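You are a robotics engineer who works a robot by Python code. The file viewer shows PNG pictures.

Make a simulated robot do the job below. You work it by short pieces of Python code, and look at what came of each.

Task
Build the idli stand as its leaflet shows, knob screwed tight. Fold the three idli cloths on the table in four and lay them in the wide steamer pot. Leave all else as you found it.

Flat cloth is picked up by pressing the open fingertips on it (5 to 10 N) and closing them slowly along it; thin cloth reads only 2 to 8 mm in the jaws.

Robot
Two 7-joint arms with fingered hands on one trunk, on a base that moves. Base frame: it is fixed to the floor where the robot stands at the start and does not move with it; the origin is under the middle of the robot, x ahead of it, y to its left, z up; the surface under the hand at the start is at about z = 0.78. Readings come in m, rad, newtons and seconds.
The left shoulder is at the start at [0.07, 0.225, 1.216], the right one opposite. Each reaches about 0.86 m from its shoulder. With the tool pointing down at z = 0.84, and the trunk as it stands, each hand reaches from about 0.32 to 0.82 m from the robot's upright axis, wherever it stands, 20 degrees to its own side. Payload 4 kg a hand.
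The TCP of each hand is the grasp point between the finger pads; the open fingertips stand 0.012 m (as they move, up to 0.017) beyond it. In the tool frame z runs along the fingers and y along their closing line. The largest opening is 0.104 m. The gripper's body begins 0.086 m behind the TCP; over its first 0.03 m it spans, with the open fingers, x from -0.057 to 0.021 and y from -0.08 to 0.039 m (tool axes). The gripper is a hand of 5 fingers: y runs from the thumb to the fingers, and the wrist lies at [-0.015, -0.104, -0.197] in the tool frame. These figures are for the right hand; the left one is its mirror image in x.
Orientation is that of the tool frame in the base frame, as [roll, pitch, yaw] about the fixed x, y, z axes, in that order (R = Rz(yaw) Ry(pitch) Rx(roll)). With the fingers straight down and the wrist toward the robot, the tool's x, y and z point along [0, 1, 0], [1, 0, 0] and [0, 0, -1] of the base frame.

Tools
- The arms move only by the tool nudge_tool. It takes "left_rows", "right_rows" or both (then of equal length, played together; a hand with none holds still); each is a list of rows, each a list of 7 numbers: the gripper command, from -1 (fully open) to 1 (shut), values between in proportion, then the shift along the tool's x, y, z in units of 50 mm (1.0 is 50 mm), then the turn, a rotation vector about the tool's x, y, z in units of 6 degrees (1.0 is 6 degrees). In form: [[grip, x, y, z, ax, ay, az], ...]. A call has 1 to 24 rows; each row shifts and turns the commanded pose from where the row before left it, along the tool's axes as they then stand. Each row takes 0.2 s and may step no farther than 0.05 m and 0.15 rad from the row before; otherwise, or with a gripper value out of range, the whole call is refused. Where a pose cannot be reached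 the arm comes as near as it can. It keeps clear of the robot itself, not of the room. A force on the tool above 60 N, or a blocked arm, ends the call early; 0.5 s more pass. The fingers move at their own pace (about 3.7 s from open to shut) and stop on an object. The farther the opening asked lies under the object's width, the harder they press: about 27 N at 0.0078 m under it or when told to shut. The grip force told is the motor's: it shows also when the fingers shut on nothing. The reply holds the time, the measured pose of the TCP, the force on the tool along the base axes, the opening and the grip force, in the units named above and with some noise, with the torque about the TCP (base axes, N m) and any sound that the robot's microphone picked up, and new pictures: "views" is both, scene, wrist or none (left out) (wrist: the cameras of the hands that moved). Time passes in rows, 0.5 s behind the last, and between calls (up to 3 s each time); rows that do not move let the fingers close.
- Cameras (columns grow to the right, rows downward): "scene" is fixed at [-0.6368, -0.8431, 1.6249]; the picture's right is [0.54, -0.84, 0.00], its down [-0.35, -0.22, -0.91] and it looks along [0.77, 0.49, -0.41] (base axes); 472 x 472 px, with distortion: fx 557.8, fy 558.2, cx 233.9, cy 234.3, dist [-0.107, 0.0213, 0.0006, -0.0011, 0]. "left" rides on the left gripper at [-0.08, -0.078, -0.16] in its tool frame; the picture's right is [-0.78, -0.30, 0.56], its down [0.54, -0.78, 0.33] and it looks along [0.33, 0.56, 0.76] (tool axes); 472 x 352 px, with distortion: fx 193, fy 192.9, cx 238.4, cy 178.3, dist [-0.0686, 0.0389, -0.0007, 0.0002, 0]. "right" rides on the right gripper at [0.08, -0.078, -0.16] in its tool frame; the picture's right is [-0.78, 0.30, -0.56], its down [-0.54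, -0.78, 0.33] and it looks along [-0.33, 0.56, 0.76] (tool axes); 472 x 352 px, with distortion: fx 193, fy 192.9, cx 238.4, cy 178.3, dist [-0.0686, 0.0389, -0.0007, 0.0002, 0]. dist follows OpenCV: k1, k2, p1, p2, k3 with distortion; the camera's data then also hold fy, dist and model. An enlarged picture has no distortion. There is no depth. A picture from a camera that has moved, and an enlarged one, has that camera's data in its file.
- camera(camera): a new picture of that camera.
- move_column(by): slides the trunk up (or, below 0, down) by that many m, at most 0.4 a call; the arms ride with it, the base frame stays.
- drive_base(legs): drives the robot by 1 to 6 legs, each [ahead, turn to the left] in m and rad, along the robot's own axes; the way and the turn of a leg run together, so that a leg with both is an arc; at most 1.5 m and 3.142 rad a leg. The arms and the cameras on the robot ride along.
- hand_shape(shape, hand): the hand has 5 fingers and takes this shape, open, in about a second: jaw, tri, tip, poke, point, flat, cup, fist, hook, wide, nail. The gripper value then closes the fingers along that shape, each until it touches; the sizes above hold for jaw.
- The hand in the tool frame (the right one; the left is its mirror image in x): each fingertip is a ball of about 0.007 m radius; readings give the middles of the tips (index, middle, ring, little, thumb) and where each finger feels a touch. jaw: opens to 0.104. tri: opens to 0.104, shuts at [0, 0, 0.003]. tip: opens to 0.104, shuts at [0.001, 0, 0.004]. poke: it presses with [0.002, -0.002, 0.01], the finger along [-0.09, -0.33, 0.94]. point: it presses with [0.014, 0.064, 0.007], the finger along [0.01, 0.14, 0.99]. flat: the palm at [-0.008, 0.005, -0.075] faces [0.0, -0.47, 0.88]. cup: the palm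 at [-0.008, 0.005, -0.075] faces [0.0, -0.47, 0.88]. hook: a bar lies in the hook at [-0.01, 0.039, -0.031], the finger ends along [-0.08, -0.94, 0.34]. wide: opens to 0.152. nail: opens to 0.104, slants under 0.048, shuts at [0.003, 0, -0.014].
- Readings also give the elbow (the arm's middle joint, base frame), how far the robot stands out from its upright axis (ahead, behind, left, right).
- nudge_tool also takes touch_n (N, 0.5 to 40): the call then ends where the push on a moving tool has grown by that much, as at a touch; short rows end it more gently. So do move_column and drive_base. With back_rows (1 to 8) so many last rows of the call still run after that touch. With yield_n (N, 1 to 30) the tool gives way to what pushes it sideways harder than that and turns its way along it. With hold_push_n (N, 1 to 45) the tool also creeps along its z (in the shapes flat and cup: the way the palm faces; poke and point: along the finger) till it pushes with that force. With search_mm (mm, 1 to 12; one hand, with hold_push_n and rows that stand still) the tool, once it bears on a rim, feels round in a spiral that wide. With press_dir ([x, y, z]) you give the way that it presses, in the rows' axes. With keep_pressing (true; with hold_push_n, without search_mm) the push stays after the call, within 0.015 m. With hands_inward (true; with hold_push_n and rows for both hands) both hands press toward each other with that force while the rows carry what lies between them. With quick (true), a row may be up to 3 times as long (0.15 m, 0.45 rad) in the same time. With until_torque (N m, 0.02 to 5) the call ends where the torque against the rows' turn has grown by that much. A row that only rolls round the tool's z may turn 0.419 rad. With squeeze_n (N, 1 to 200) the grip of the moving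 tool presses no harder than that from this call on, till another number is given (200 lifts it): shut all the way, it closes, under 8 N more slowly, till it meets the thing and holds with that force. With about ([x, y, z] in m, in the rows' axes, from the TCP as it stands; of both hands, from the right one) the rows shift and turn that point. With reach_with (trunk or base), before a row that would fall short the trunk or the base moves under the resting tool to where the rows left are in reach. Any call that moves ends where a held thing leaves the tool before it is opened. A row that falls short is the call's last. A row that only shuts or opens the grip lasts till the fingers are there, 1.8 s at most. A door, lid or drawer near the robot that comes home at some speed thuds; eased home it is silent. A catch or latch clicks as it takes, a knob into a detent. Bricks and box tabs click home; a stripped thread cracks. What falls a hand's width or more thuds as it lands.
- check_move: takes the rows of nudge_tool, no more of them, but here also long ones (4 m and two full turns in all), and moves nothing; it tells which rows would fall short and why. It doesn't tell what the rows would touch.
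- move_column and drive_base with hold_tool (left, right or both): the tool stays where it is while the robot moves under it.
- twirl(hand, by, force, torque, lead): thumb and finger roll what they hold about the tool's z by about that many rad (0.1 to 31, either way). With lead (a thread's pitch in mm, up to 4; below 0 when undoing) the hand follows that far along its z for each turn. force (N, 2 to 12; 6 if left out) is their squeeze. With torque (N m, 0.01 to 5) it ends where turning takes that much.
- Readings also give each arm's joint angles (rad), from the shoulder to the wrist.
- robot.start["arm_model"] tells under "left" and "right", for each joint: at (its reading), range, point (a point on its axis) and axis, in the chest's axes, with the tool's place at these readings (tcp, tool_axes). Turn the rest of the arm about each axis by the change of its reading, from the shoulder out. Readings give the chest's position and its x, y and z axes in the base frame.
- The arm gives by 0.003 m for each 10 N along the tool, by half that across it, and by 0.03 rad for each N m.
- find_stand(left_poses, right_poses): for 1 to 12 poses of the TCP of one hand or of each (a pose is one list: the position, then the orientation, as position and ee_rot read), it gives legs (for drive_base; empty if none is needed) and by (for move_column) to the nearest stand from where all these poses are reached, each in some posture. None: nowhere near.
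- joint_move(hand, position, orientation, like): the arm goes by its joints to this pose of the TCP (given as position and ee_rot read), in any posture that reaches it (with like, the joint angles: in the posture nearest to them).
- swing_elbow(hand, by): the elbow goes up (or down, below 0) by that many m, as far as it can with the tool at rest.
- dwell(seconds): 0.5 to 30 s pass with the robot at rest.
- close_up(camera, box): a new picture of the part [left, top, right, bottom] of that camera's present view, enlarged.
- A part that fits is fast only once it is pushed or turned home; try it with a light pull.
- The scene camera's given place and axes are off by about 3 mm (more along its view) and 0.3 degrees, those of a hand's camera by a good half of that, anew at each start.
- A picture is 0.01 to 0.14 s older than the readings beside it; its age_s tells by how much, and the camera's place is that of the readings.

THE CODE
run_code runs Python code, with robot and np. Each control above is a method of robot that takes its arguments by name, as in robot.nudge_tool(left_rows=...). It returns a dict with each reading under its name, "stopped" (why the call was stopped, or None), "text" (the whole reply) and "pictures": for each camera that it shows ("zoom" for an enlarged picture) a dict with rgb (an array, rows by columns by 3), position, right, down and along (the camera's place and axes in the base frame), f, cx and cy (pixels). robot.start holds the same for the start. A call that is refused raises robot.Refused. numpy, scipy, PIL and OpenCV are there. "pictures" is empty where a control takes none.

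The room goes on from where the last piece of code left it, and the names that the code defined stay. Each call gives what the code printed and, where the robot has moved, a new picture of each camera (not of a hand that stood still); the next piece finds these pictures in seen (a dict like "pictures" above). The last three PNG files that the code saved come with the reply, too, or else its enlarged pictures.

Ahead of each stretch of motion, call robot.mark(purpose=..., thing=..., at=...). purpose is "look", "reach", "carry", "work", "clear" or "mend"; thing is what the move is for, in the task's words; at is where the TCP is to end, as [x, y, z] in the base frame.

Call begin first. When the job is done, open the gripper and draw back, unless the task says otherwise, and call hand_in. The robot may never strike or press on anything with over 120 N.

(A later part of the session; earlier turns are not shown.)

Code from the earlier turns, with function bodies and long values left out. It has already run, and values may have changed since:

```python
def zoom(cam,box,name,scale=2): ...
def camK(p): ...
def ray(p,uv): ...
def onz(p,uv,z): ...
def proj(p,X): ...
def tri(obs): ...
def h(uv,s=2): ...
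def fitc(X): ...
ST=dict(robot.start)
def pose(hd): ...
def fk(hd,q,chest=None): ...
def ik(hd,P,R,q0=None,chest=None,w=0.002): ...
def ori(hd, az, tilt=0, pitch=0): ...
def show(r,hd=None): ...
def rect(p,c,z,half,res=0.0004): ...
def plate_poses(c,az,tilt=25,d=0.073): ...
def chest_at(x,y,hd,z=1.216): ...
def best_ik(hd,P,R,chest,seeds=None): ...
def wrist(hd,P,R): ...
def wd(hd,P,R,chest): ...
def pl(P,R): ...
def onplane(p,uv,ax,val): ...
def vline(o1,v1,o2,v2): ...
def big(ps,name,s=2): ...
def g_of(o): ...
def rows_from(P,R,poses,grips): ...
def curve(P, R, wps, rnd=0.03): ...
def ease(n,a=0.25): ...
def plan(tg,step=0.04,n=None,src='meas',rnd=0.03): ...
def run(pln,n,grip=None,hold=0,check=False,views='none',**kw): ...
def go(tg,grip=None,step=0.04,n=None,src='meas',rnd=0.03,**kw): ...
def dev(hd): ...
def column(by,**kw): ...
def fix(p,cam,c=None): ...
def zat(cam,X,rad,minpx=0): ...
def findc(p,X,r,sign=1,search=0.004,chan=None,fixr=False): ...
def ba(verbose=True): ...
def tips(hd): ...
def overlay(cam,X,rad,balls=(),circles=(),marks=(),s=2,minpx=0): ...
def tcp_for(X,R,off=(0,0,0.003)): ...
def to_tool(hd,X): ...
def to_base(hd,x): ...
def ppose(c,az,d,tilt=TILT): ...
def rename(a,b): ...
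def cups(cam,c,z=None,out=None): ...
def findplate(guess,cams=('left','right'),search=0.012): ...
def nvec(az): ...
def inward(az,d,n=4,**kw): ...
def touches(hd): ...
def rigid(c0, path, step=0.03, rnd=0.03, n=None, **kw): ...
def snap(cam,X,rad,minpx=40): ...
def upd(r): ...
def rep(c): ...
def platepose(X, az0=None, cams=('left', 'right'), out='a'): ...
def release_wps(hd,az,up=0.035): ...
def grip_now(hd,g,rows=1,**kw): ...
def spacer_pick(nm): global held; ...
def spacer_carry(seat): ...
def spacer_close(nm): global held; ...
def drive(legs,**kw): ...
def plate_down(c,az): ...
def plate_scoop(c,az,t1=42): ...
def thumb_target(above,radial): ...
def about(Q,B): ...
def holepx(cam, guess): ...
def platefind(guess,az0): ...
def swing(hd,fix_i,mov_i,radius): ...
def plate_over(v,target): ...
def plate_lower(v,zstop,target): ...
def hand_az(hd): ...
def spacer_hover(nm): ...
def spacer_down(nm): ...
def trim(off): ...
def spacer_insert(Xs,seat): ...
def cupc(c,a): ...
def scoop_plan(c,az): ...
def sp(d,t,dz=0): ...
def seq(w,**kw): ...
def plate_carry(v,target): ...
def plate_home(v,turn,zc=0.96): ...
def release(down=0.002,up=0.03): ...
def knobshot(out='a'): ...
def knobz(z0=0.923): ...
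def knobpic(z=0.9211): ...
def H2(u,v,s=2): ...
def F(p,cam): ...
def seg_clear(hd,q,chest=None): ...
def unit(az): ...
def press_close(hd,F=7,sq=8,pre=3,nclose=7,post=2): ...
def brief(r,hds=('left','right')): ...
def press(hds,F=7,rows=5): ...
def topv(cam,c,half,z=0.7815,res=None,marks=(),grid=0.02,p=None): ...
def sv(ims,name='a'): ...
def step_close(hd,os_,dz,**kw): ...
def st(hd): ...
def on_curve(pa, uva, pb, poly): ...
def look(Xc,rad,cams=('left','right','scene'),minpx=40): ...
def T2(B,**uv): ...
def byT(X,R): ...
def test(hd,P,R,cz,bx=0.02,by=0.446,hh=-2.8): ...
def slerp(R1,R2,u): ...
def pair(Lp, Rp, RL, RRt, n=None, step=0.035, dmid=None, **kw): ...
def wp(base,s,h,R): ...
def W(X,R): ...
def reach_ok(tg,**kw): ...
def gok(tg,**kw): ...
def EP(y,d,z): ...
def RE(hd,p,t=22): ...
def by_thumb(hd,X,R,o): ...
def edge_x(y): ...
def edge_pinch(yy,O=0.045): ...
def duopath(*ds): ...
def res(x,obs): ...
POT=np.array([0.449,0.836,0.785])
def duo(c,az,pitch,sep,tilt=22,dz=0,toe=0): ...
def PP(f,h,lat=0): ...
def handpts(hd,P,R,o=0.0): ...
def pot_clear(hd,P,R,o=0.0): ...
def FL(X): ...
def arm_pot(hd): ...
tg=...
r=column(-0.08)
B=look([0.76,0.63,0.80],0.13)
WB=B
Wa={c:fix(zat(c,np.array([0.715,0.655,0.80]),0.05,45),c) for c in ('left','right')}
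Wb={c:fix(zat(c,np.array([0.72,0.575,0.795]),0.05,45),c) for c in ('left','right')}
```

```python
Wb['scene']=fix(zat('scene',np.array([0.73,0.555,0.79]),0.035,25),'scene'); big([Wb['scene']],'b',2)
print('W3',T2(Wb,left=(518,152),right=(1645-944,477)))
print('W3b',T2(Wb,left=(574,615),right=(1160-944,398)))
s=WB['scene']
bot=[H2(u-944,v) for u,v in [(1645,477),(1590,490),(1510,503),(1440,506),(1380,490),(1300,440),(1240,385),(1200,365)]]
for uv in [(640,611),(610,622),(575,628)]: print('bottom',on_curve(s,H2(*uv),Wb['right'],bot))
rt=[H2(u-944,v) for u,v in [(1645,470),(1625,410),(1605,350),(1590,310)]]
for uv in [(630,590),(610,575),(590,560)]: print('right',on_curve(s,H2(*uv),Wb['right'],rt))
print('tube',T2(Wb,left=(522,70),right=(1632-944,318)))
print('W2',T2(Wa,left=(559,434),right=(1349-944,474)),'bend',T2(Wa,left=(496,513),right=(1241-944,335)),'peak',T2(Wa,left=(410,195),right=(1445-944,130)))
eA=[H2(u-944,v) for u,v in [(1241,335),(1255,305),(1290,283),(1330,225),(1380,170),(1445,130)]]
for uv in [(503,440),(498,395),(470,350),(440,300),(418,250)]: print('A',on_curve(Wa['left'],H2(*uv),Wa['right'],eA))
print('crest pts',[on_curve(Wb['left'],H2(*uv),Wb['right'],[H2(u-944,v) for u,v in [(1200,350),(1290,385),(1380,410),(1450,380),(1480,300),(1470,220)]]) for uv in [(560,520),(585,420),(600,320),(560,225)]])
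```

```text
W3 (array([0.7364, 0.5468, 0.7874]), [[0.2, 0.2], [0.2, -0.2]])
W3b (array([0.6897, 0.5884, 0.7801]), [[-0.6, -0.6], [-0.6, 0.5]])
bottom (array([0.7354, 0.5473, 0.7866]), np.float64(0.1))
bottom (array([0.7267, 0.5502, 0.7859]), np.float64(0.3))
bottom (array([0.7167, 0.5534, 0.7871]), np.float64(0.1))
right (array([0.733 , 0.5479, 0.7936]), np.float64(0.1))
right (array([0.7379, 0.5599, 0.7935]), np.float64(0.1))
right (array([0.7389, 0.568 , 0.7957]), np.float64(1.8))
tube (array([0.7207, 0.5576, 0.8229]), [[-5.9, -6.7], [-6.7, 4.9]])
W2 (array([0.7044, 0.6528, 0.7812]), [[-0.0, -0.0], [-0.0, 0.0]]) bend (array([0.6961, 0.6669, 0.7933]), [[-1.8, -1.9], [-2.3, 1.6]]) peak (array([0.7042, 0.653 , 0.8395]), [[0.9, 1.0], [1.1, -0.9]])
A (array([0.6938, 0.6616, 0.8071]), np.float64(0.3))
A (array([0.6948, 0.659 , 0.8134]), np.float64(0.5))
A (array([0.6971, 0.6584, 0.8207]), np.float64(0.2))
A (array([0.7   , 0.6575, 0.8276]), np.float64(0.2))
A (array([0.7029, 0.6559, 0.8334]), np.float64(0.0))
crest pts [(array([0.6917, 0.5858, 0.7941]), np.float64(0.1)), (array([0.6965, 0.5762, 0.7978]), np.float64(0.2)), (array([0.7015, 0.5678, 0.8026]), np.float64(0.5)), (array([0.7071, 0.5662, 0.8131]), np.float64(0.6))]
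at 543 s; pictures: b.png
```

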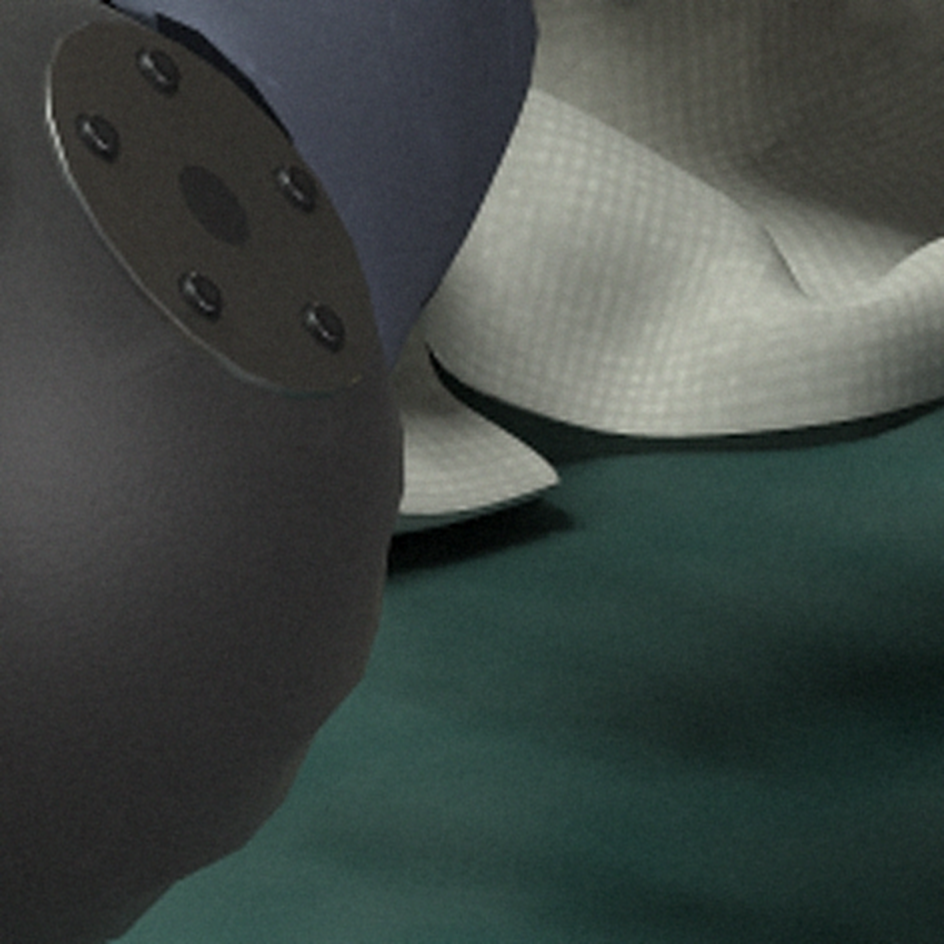

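```python
RW=ori('left',-68,-38); XW=np.array([0.7065,0.6665,0.7965]); PW=tcp_for(XW,RW)
pre=PW-RW[:,2]*0.035+np.array([-0.012,0,-0.006])
print(pot_clear('left',PW,RW,0.02),pot_clear('left',pre,RW,0.02),handpts('left',PW,RW,0.02)[0][:,2].min())
robot.mark(purpose='reach',thing='white idli cloth',at=list(map(float,PW)))
r=gok({'left':[(np.array([0.655,0.67,0.85]),ori('left',-50,-20)),(pre,RW)]},grip={'left':g_of(0.021)},step=0.025); brief(r); print(arm_pot('left'))
fin=[PW+RW@np.array(t) for t in ST['left_fingertips']]; fin=[fin[i] for i in (0,1,4)]
ims=[overlay(c,XW,0.045,balls=fin,minpx=45)[0] for c in ('left','right')]
sv(ims,'a')
```

```text
(np.float64(0.0103), 21) (np.float64(0.0159), 21) 0.7901710359684624
left [0.6725 0.6573 0.8187] F [-0.3, -1.9, -0.7] open 0.0205 ff 0.0 el [0.277, 0.888, 1.009] None
right [0.6453 0.4998 0.875 ] F [0.3, -2.2, -0.9] open 0.029 ff 0.0 el [0.332, 0.224, 1.015] None
t 547.2 stop None clear 0.071 {}
0.058
at 547 s; pictures: scene, left, a.png
```

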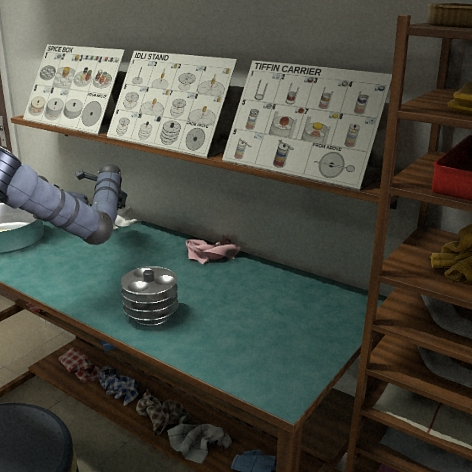

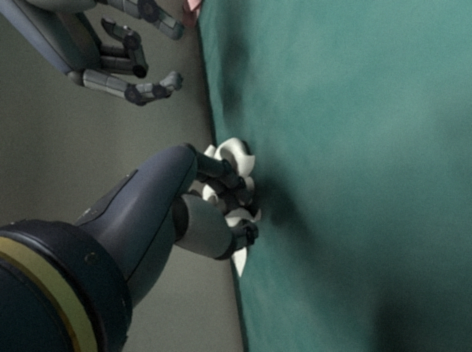

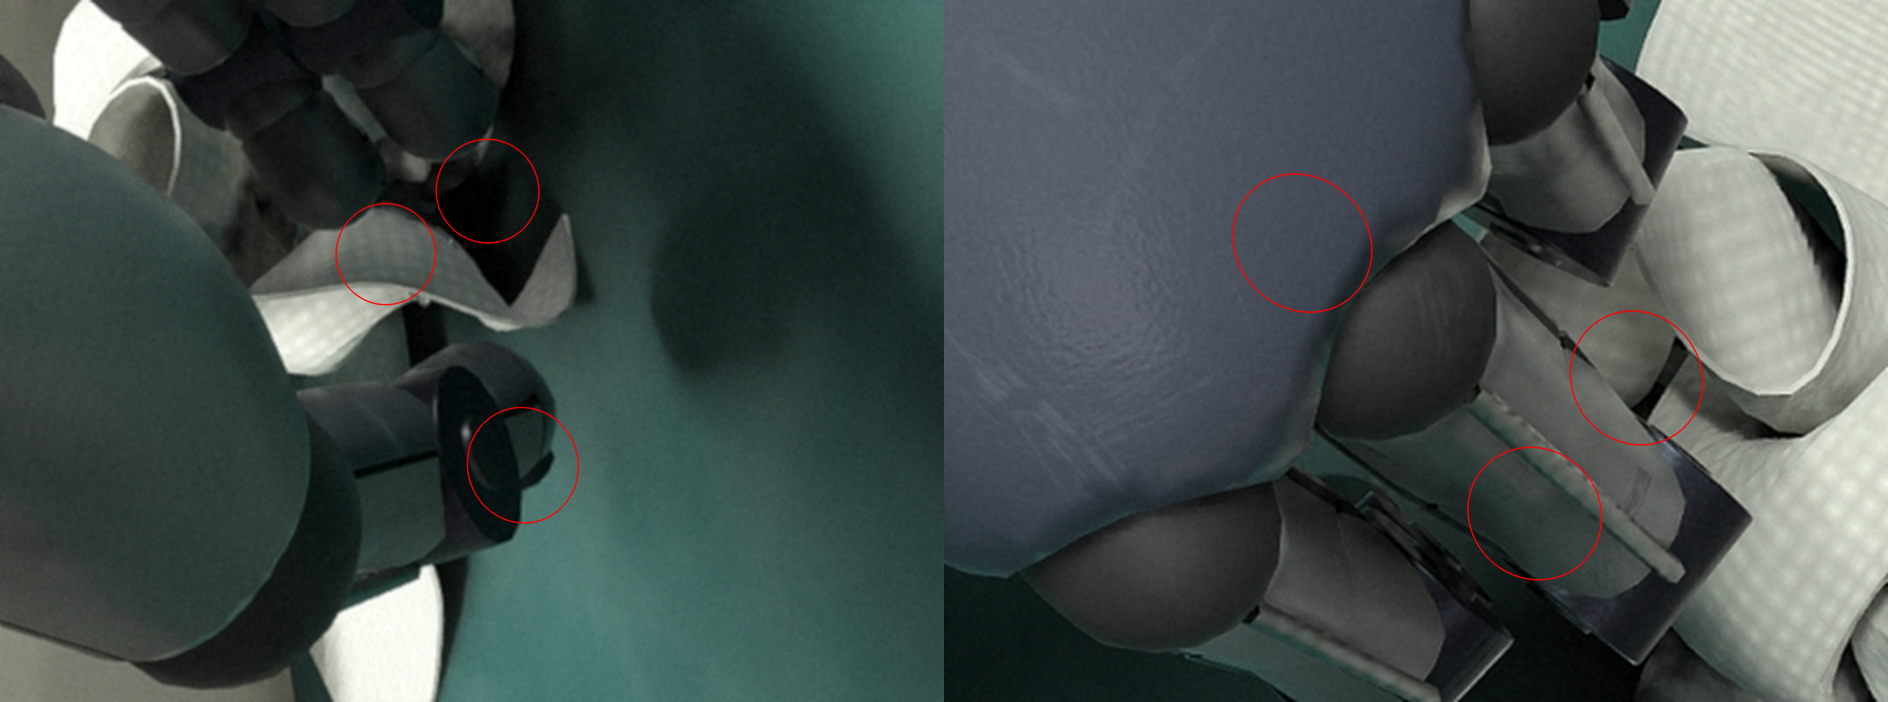

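```python
XW=np.array([0.7065,0.6625,0.7965]); PW=tcp_for(XW,RW)
r=go({'left':[(PW+[-0.018,-0.003,0.004],RW),(PW,RW)]},step=0.012,rnd=0.01)
z0=zat('left',XW,0.035,40)
r=grip_now('left',1,1,squeeze_n=10); brief(r,['left'])
z1=zat('left',XW,0.035,40); big([z0,z1],'a',2)
```

```text
left [0.7052 0.6621 0.7996] F [-1.3, -1.8, -2.6] open 0.0 ff 9.6 el [0.297, 0.869, 1.015] None
t 550.6 stop None clear 0.071 {'left_mean force': [-1.3, -1.78, -2.54], 'right_mean force': [0.36, -2.13, -0.99]}
at 551 s; pictures: scene, left, a.png
```

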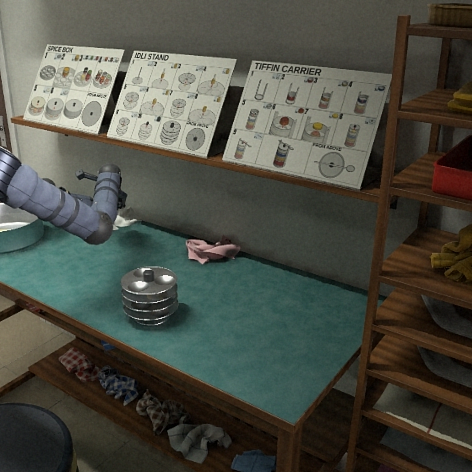

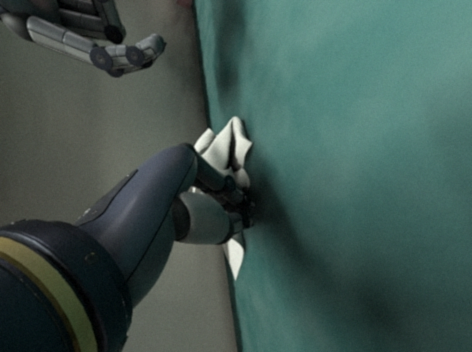

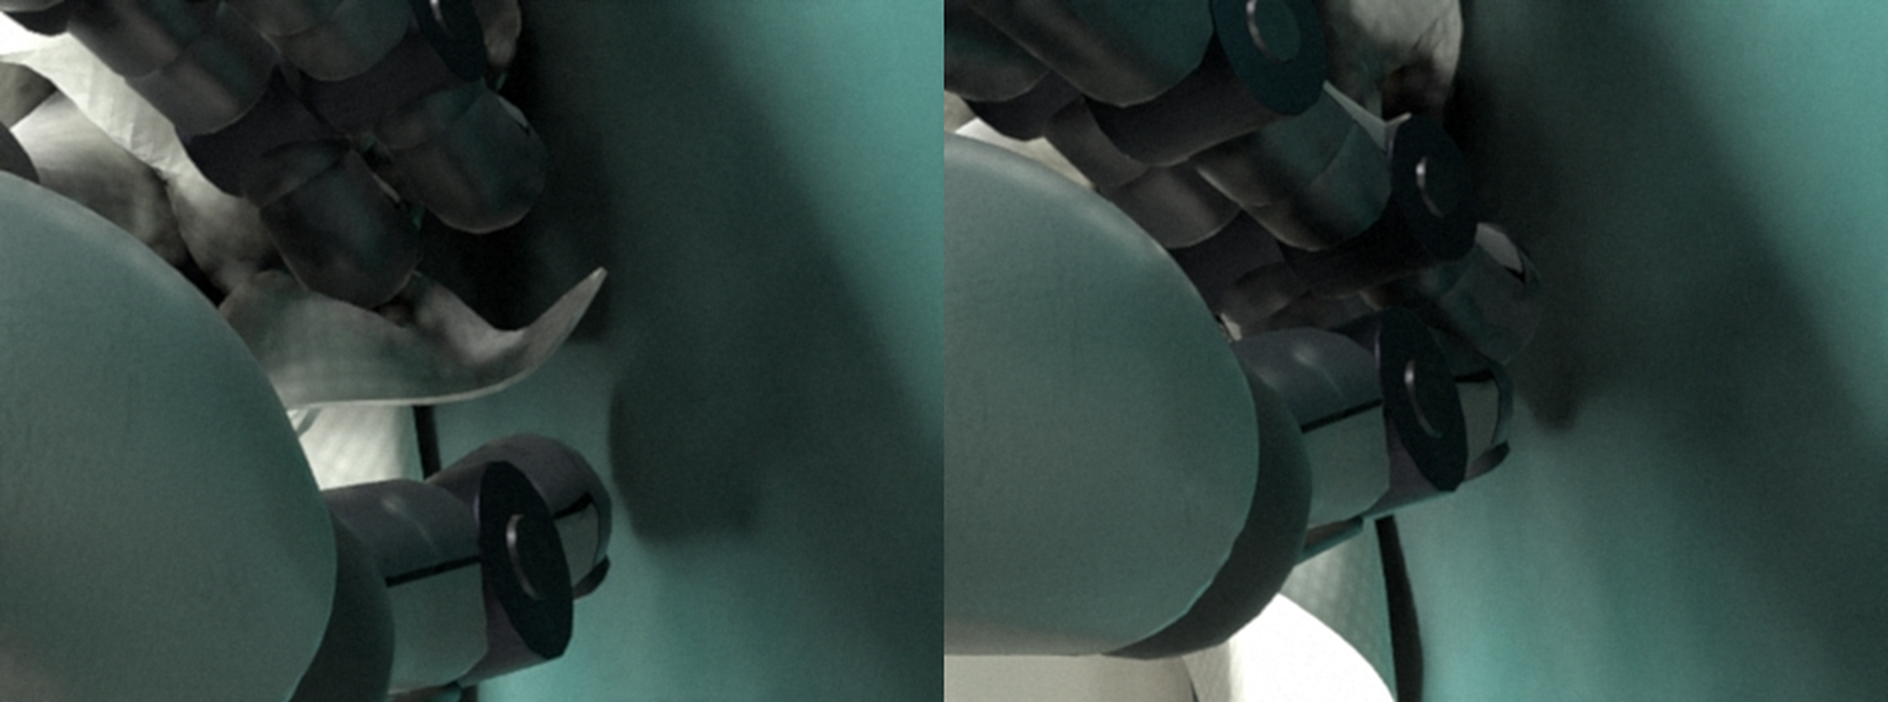

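```python
robot.mark(purpose='work',thing='white idli cloth',at=[0.655,0.675,0.85])
r=gok({'left':[(np.array([0.69,0.665,0.825]),RW),(np.array([0.655,0.68,0.855]),ori('left',-50,-5))]},step=0.02); brief(r)
B=look([0.72,0.65,0.82],0.10,cams=('left','right'))
```

```text
left [0.655  0.68   0.8547] F [-1.7, 0.1, -1.3] open 0.0 ff 10.0 el [0.305, 0.891, 1.039] None
right [0.6453 0.4999 0.875 ] F [0.5, -2.1, -0.9] open 0.029 ff 0.1 el [0.332, 0.224, 1.015] None
t 554.3 stop None clear 0.071 {}
{'left': True, 'right': True}
at 555 s; pictures: scene, left, a.png
```

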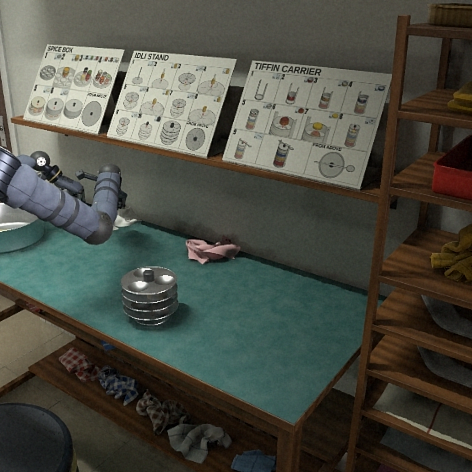

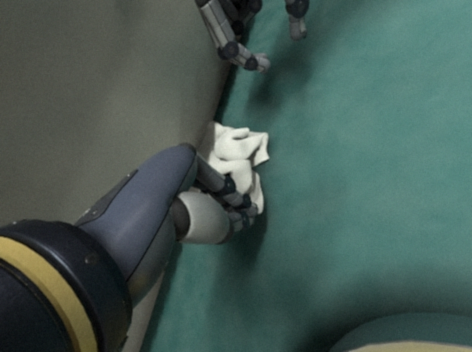

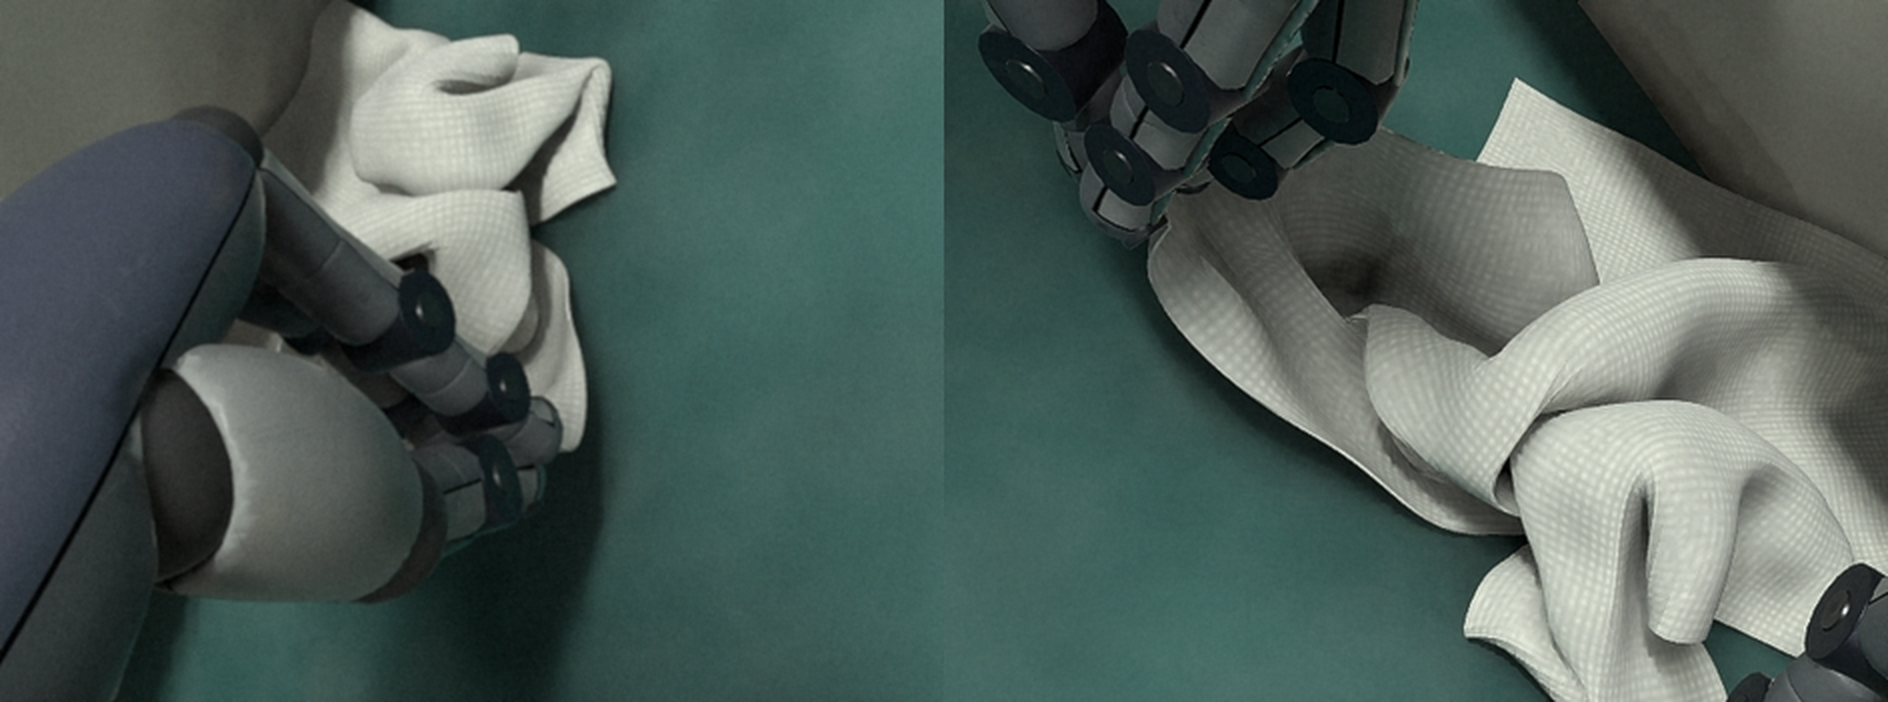

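```python
robot.mark(purpose='work',thing='white idli cloth',at=[0.595,0.665,0.97])
r=gok({'left':[(np.array([0.595,0.665,0.97]),ori('left',-60,0))],'right':[(np.array([0.63,0.46,0.875]),ori('right',45,15))]},step=0.02); brief(r)
B=look([0.70,0.62,0.85],0.14)
```

```text
left [0.5952 0.6646 0.9701] F [-2.0, -1.5, -1.7] open 0.0 ff 10.4 el [0.308, 0.922, 1.071] None
right [0.6299 0.4598 0.875 ] F [0.6, -0.6, 0.9] open 0.029 ff 0.1 el [0.329, 0.196, 1.022] None
t 556.8 stop None clear 0.059 {}
{'left': True, 'right': True, 'scene': True}
at 557 s; pictures: scene, right, left, a.png, b.png
```

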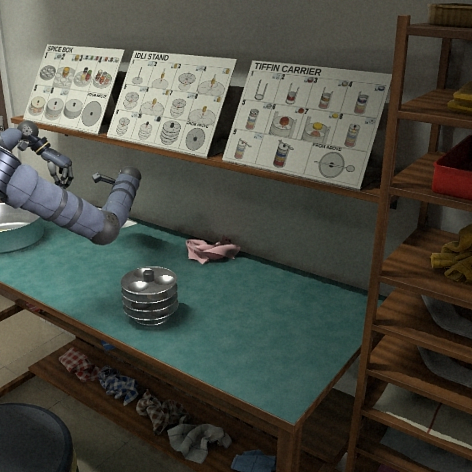

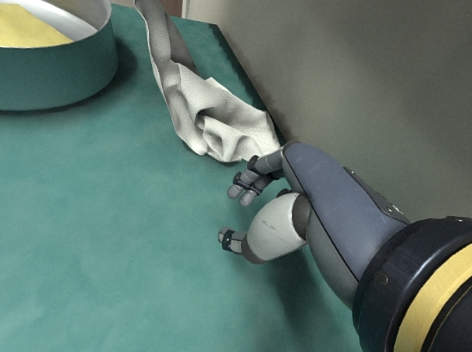

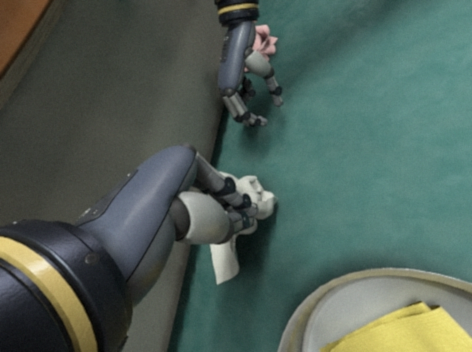

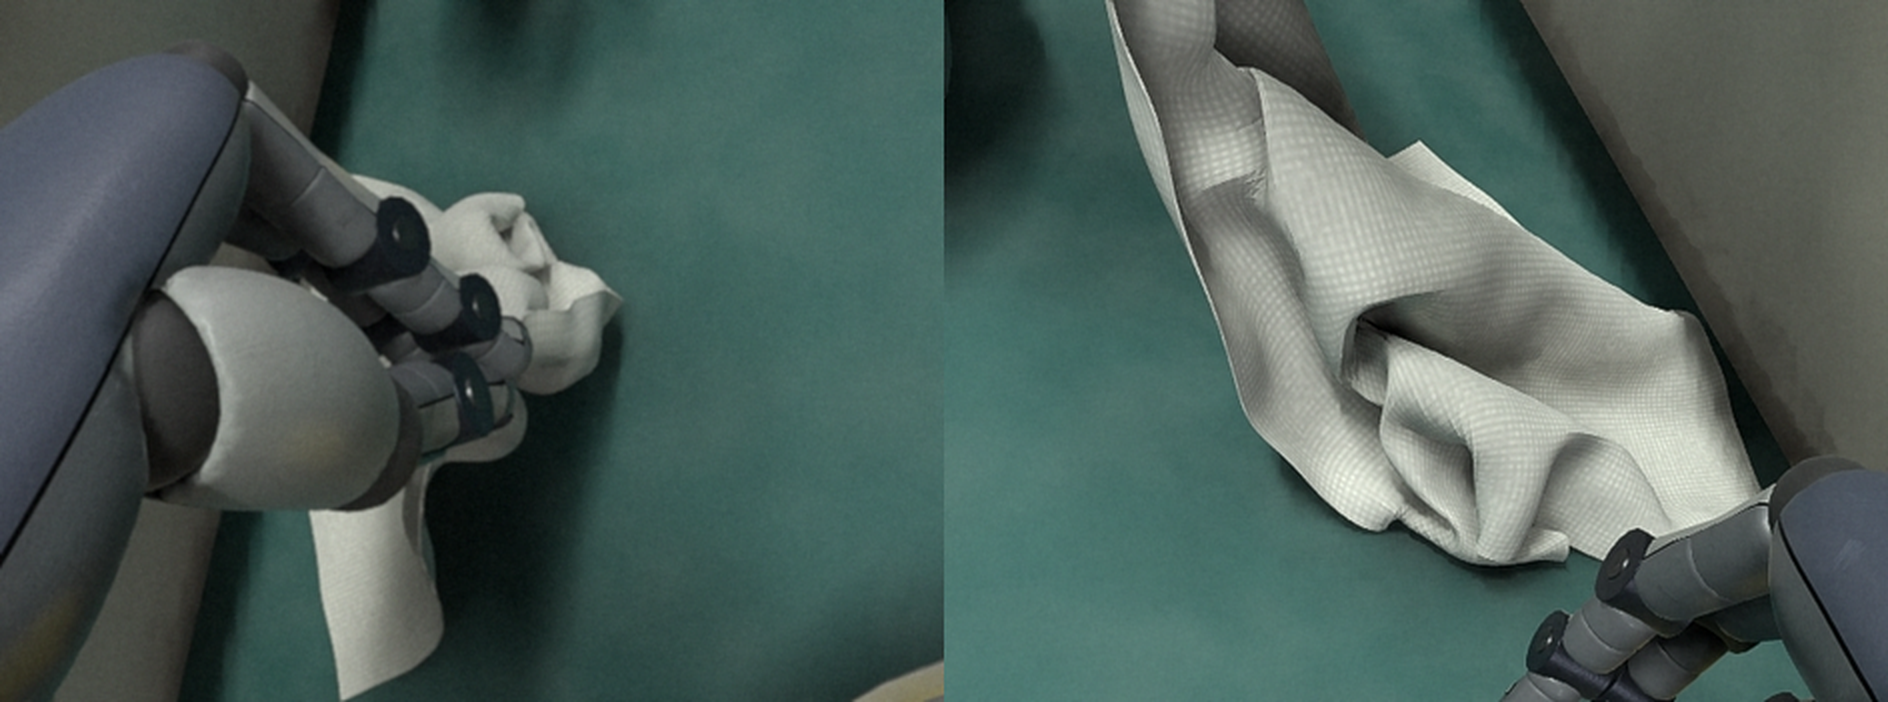

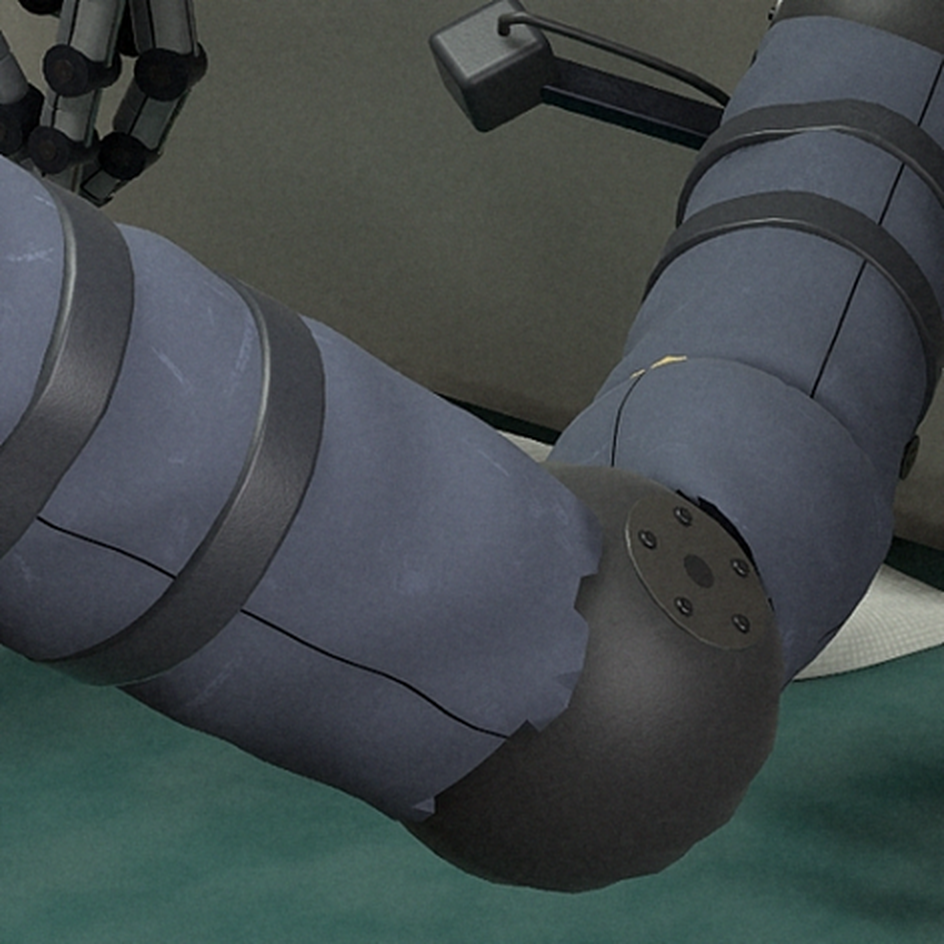

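```python
robot.mark(purpose='work',thing='white idli cloth',at=[0.56,0.62,1.10])
r=gok({'left':[(np.array([0.56,0.62,1.10]),ori('left',-55,5))],'right':[(np.array([0.58,0.44,0.88]),ori('right',45,20))]},step=0.02); brief(r)
r=upd(robot.dwell(seconds=0.5))
B=look([0.63,0.60,0.86],0.14)
```

```text
left [0.5598 0.6194 1.1004] F [-1.7, 0.7, -1.7] open 0.0 ff 10.2 el [0.347, 0.905, 1.118] None
right [0.5795 0.4397 0.8804] F [-1.0, -1.0, -1.7] open 0.029 ff 0.1 el [0.296, 0.16, 1.007] None
t 559.3 stop None clear 0.034 {}
{'left': True, 'right': True, 'scene': True}
at 561 s; pictures: scene, right, left, a.png, b.png
```

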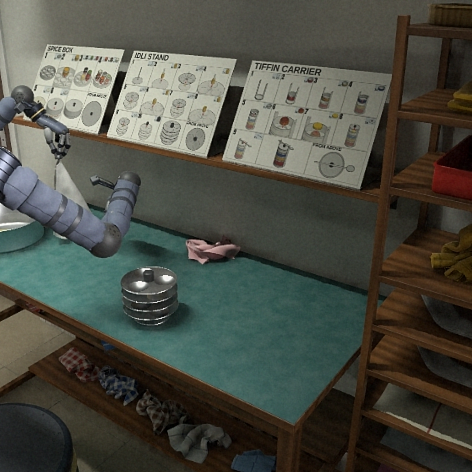

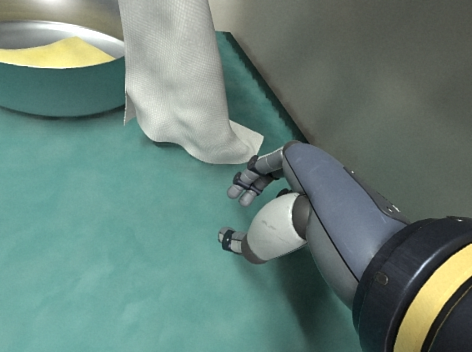

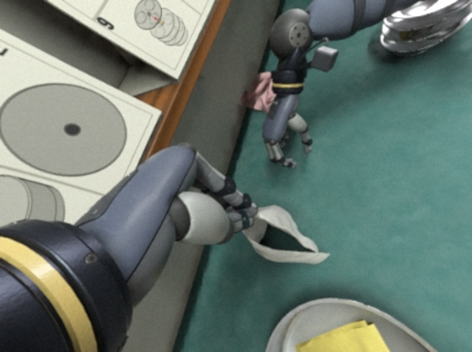

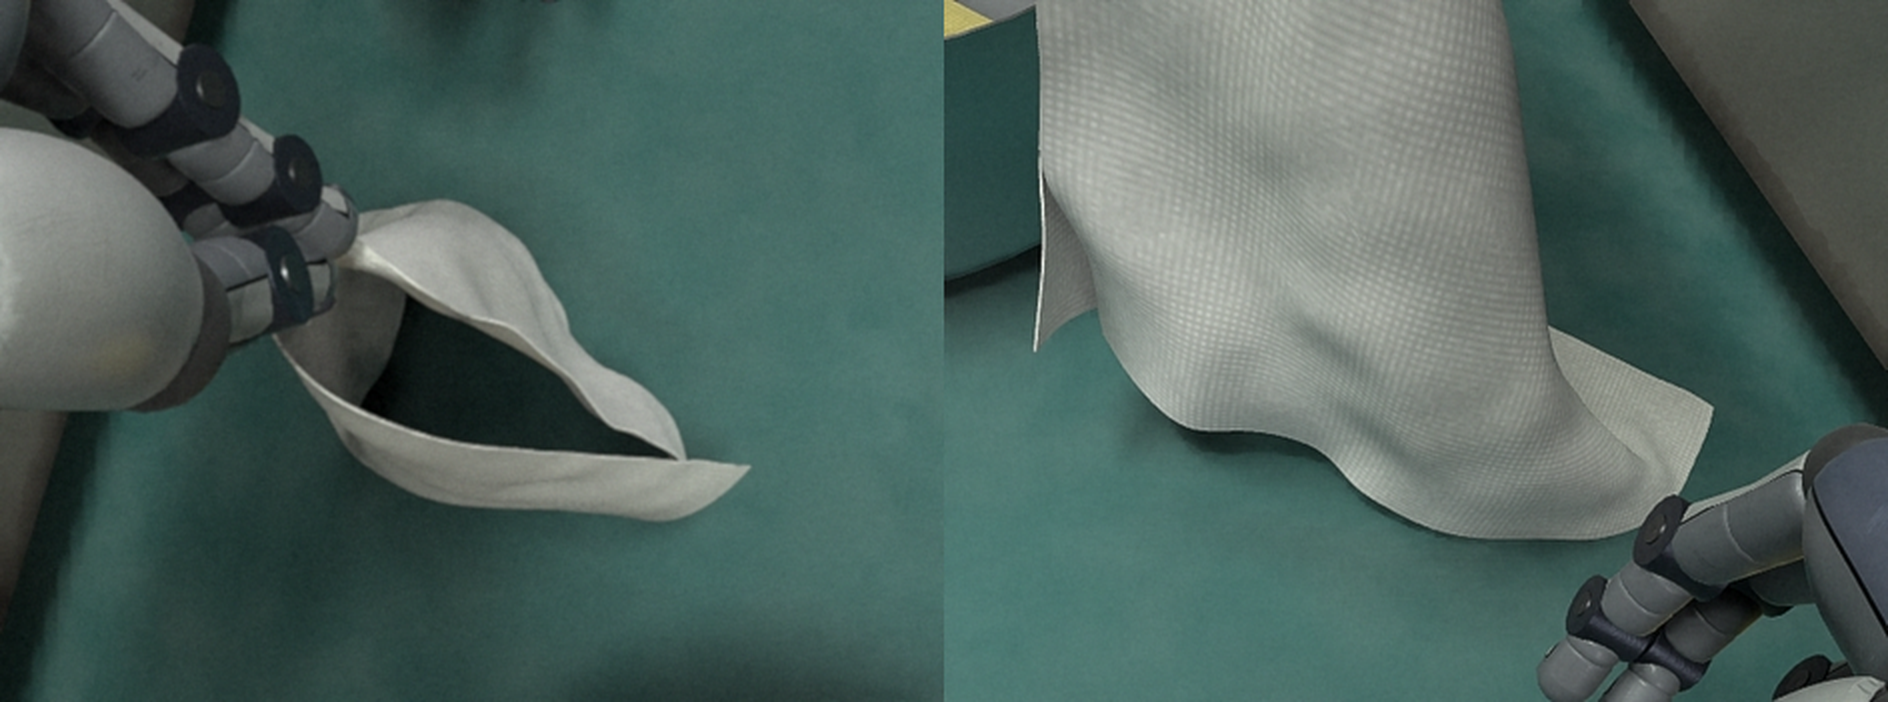

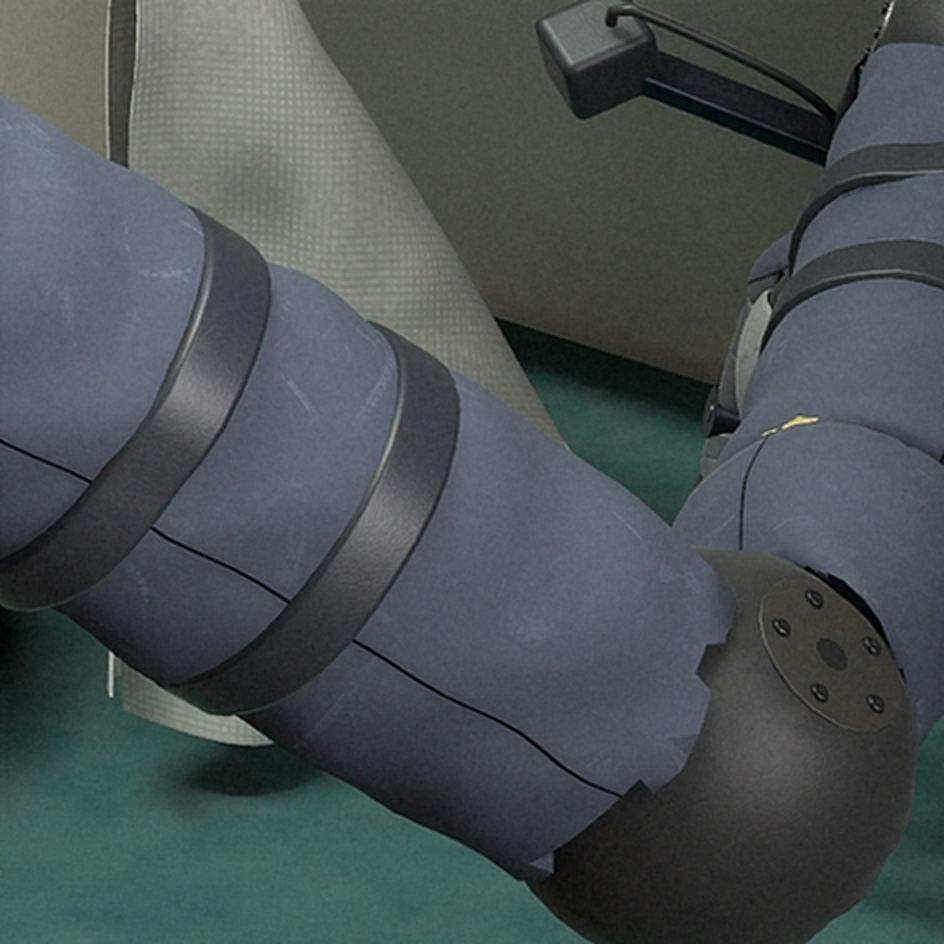

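```python
top=tips('left')[[0,1,4]].mean(0); print(top)
for nm,kw in (('outer',dict(left=(750,466),right=(1036-944,351))),('outer3',dict(left=(750,466),right=(1036-944,351),scene=(110,697))),('inner',dict(left=(686,460),scene=(124,712))),('diag',None)):
    if kw: X,res=T2(B,**kw); print(nm,X,res,np.linalg.norm(X-top).round(3),[ (proj(B[c],X)*2).round() for c in B])
Xo=T2(B,left=(750,466),right=(1036-944,351))[0]
B2=look(Xo+[0.015,-0.01,0.02],0.055)
```

```text
[0.5596 0.6197 1.0959]
outer [0.5066 0.6316 0.8254] [[0.2, 0.0], [0.2, -0.1]] 0.276 [array([750., 466.]), array([ 92., 350.]), array([110., 696.])]
outer3 [0.5066 0.6317 0.8252] [[0.3, 0.2], [0.1, 0.1], [0.3, -0.1]] 0.276 [array([750., 466.]), array([ 92., 351.]), array([110., 696.])]
inner [0.5243 0.6382 0.814 ] [[7.7, 7.2], [11.7, -3.3]] 0.285 [array([701., 474.]), array([158., 353.]), array([147., 705.])]
{'left': True, 'right': True, 'scene': True}
at 561 s; pictures: a.png, b.png
```

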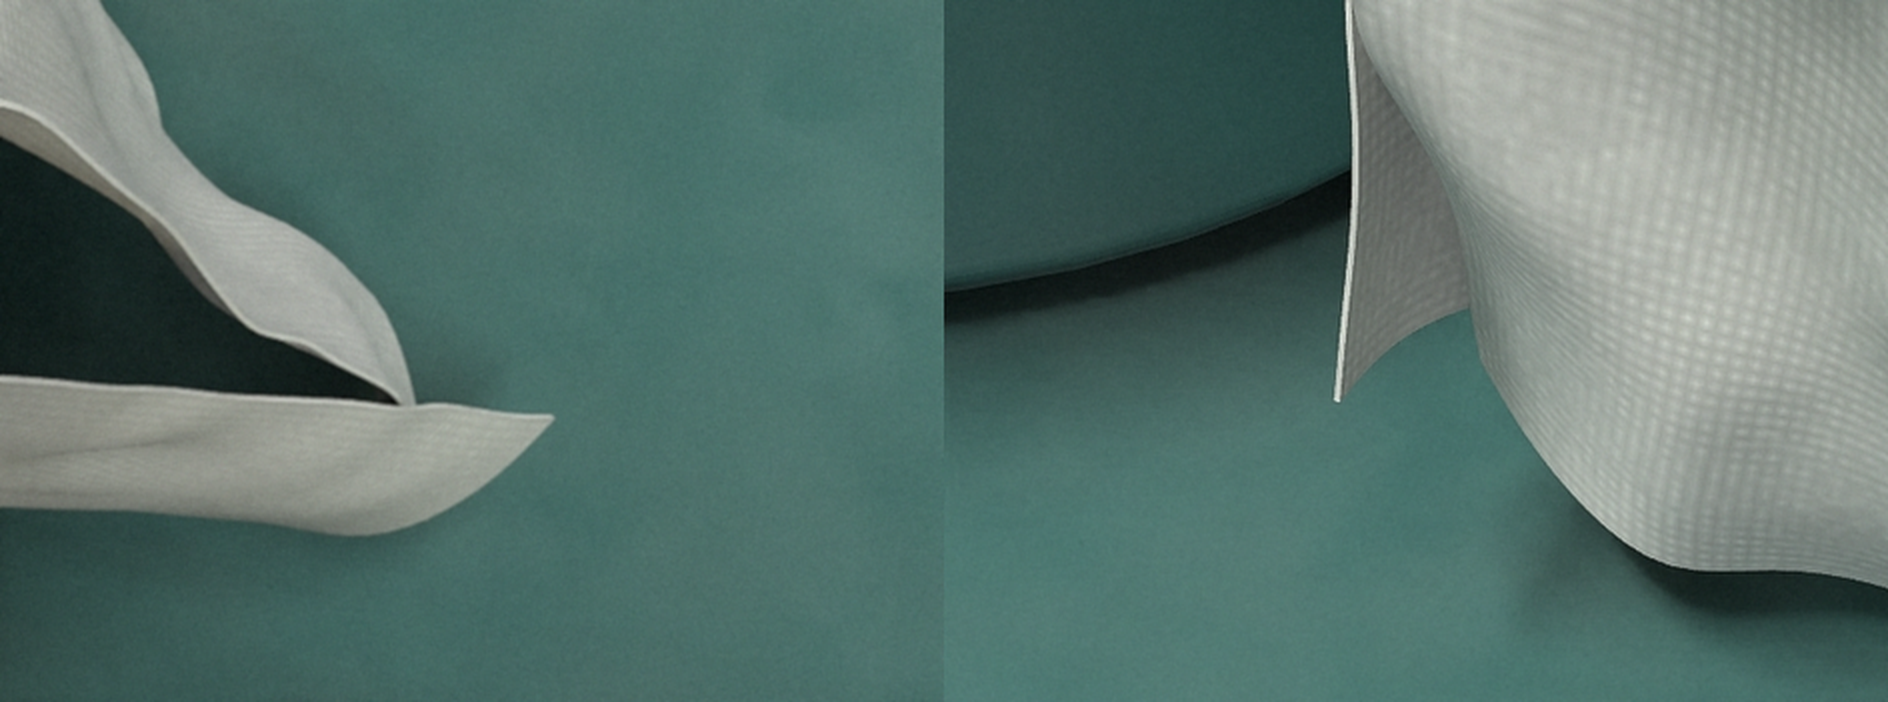

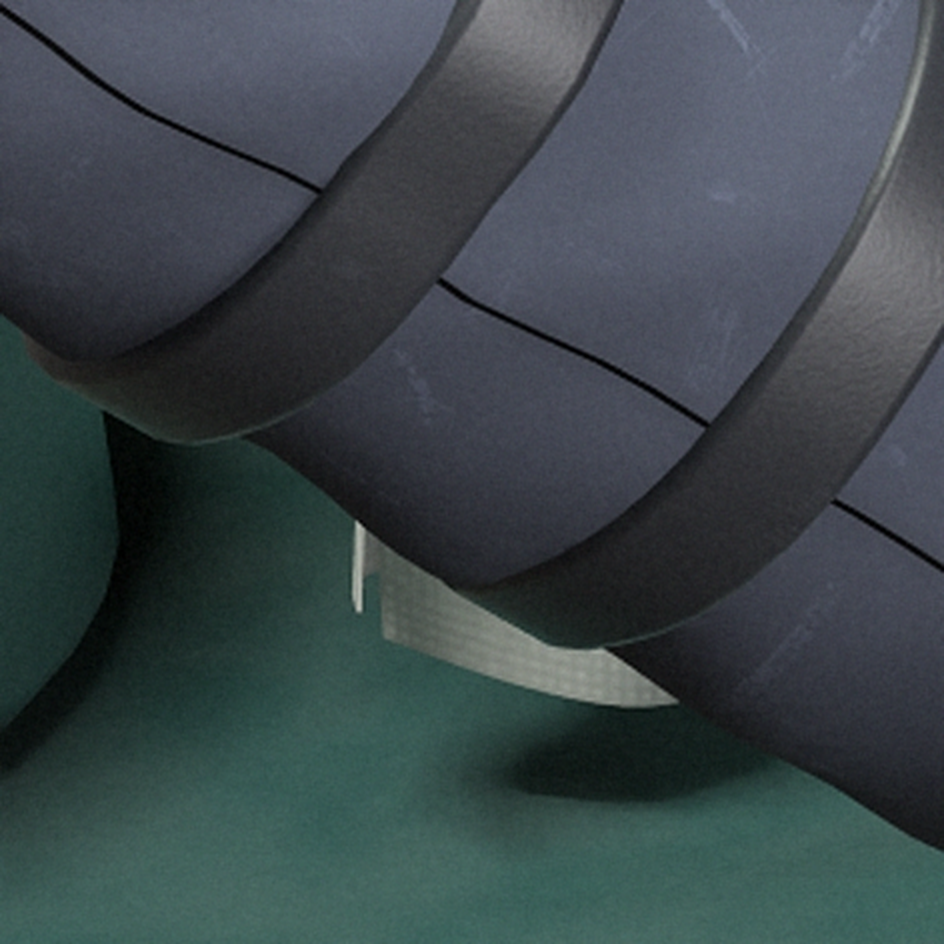

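```python
print('inner',T2(B2,right=(1480-944,358),scene=(383,639)))
print('outer',T2(B2,right=(1338-944,401),scene=(359,612),left=(555,417)))
bo=[H2(*p) for p in [(555,417),(520,455),(470,495),(420,522),(360,535)]]
for uv in [(1365,372),(1400,342),(1440,320),(1468,308)]: print('outer bottom',on_curve(B2['right'],H2(uv[0]-944,uv[1]),B2['left'],bo))
so=[H2(*p) for p in [(555,417),(500,411),(440,404),(380,402),(300,395),(200,388),(100,380),(0,376)]]
for uv in [(1346,300),(1354,200),(1355,100),(1348,10)]: print('outer side',on_curve(B2['right'],H2(uv[0]-944,uv[1]),B2['left'],so))
bi=[H2(u-944,v) for u,v in [(1480,358),(1510,410),(1560,478),(1620,540),(1680,568),(1780,570)]]
for uv in [(450,660),(530,686),(620,706)]: print('inner bottom',on_curve(B2['scene'],H2(*uv),B2['right'],bi))
```

```text
inner (array([0.5268, 0.6533, 0.8077]), [[1.0, 1.3], [-1.2, -0.9]])
outer (array([0.5065, 0.6316, 0.8251]), [[0.7, 0.0], [-0.5, -0.0], [0.2, -0.2]])
outer bottom (array([0.5107, 0.6377, 0.8238]), np.float64(0.1))
outer bottom (array([0.5162, 0.644 , 0.8223]), np.float64(0.3))
outer bottom (array([0.5223, 0.6497, 0.8201]), np.float64(0.3))
outer bottom (array([0.5266, 0.6531, 0.8185]), np.float64(0.2))
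outer side (array([0.5111, 0.6329, 0.8413]), np.float64(0.3))
outer side (array([0.5155, 0.6341, 0.8562]), np.float64(0.4))
outer side (array([0.5188, 0.6351, 0.8701]), np.float64(0.2))
outer side (array([0.5207, 0.6361, 0.8816]), np.float64(0.4))
inner bottom (array([0.5291, 0.6407, 0.8061]), np.float64(0.7))
inner bottom (array([0.5333, 0.6282, 0.8032]), np.float64(0.7))
inner bottom (array([0.5408, 0.6173, 0.7996]), np.float64(0.4))
at 561 s; pictures: none, as the robot has not moved
```

```python
RR=ori('right',-40,58); XP=np.array([0.518,0.6415,0.836])
O=0.02
# fingers pass 1.1 cm from the flap on its inner side
Pg=tcp_for(XP-RR[:,1]*0.006,RR); pre=Pg-RR[:,2]*0.045
robot.mark(purpose='reach',thing='white idli cloth',at=list(map(float,Pg)))
tg={'right':[(np.array([0.50,0.535,0.895]),ori('right',20,28)),(np.array([0.465,0.585,0.875]),ori('right',-25,48)),(pre,RR)]}
reach_ok(tg,step=0.03)
pln,n=plan(tg,0.03,None,'meas',0.03); q=ST['right_joint angles']
for P_,R_ in pln['right'][2][::2]:
    q=ik('right',P_,R_,q)[0]; print(fk('right',q)[2][3].round(2),'%.3f'%seg_clear('right',q),end=' | ')
```

```text
[0.29 0.16 1.  ] 0.033 | [0.28 0.16 0.99] 0.027 | [0.26 0.17 0.98] 0.025 | [0.24 0.19 0.95] 0.042 | [0.21 0.21 0.93] 0.073 | [0.17 0.23 0.92] 0.113 | [0.13 0.26 0.91] 0.160 | [0.09 0.29 0.9 ] 0.210 | [0.05 0.33 0.91] 0.257 | [0.03 0.37 0.92] 0.292 | [0.02 0.4  0.93] 0.311 | [0.01 0.42 0.94] 0.320 |
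at 561 s; pictures: scene
```

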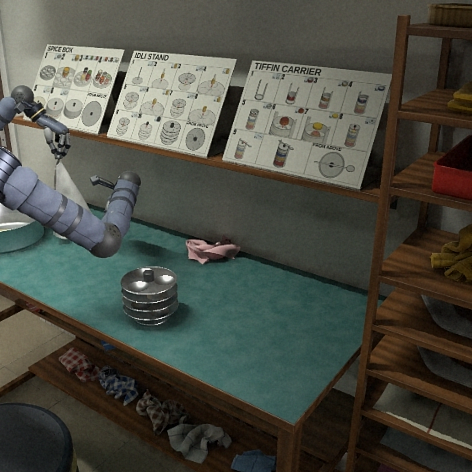

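```python
import inspect
print(RR,XP,O,Pg,pre)
print(tg)
B=look(np.array([0.53,0.63,0.88]),0.16,['left','right','scene'])
```

```text
[[ 0.3406  0.766   0.5451]
 [ 0.4059 -0.6428  0.6496]
 [ 0.848   0.     -0.5299]] [0.518  0.6415 0.836 ] 0.02 [0.5118 0.6434 0.8376] [0.4872 0.6142 0.8614]
{'right': [(array([0.5  , 0.535, 0.895]), array([[-0.302 ,  0.9397, -0.1606],
       [ 0.8297,  0.342 ,  0.4412],
       [ 0.4695,  0.    , -0.8829]])), (array([0.465, 0.585, 0.875]), array([[ 0.2828,  0.9063,  0.3141],
       [ 0.6064, -0.4226,  0.6735],
       [ 0.7431,  0.    , -0.6691]])), (array([0.4872, 0.6142, 0.8614]), array([[ 0.3406,  0.766 ,  0.5451],
       [ 0.4059, -0.6428,  0.6496],
       [ 0.848 ,  0.    , -0.5299]]))]}
{'left': True, 'right': True, 'scene': True}
at 561 s; pictures: a.png, b.png
```

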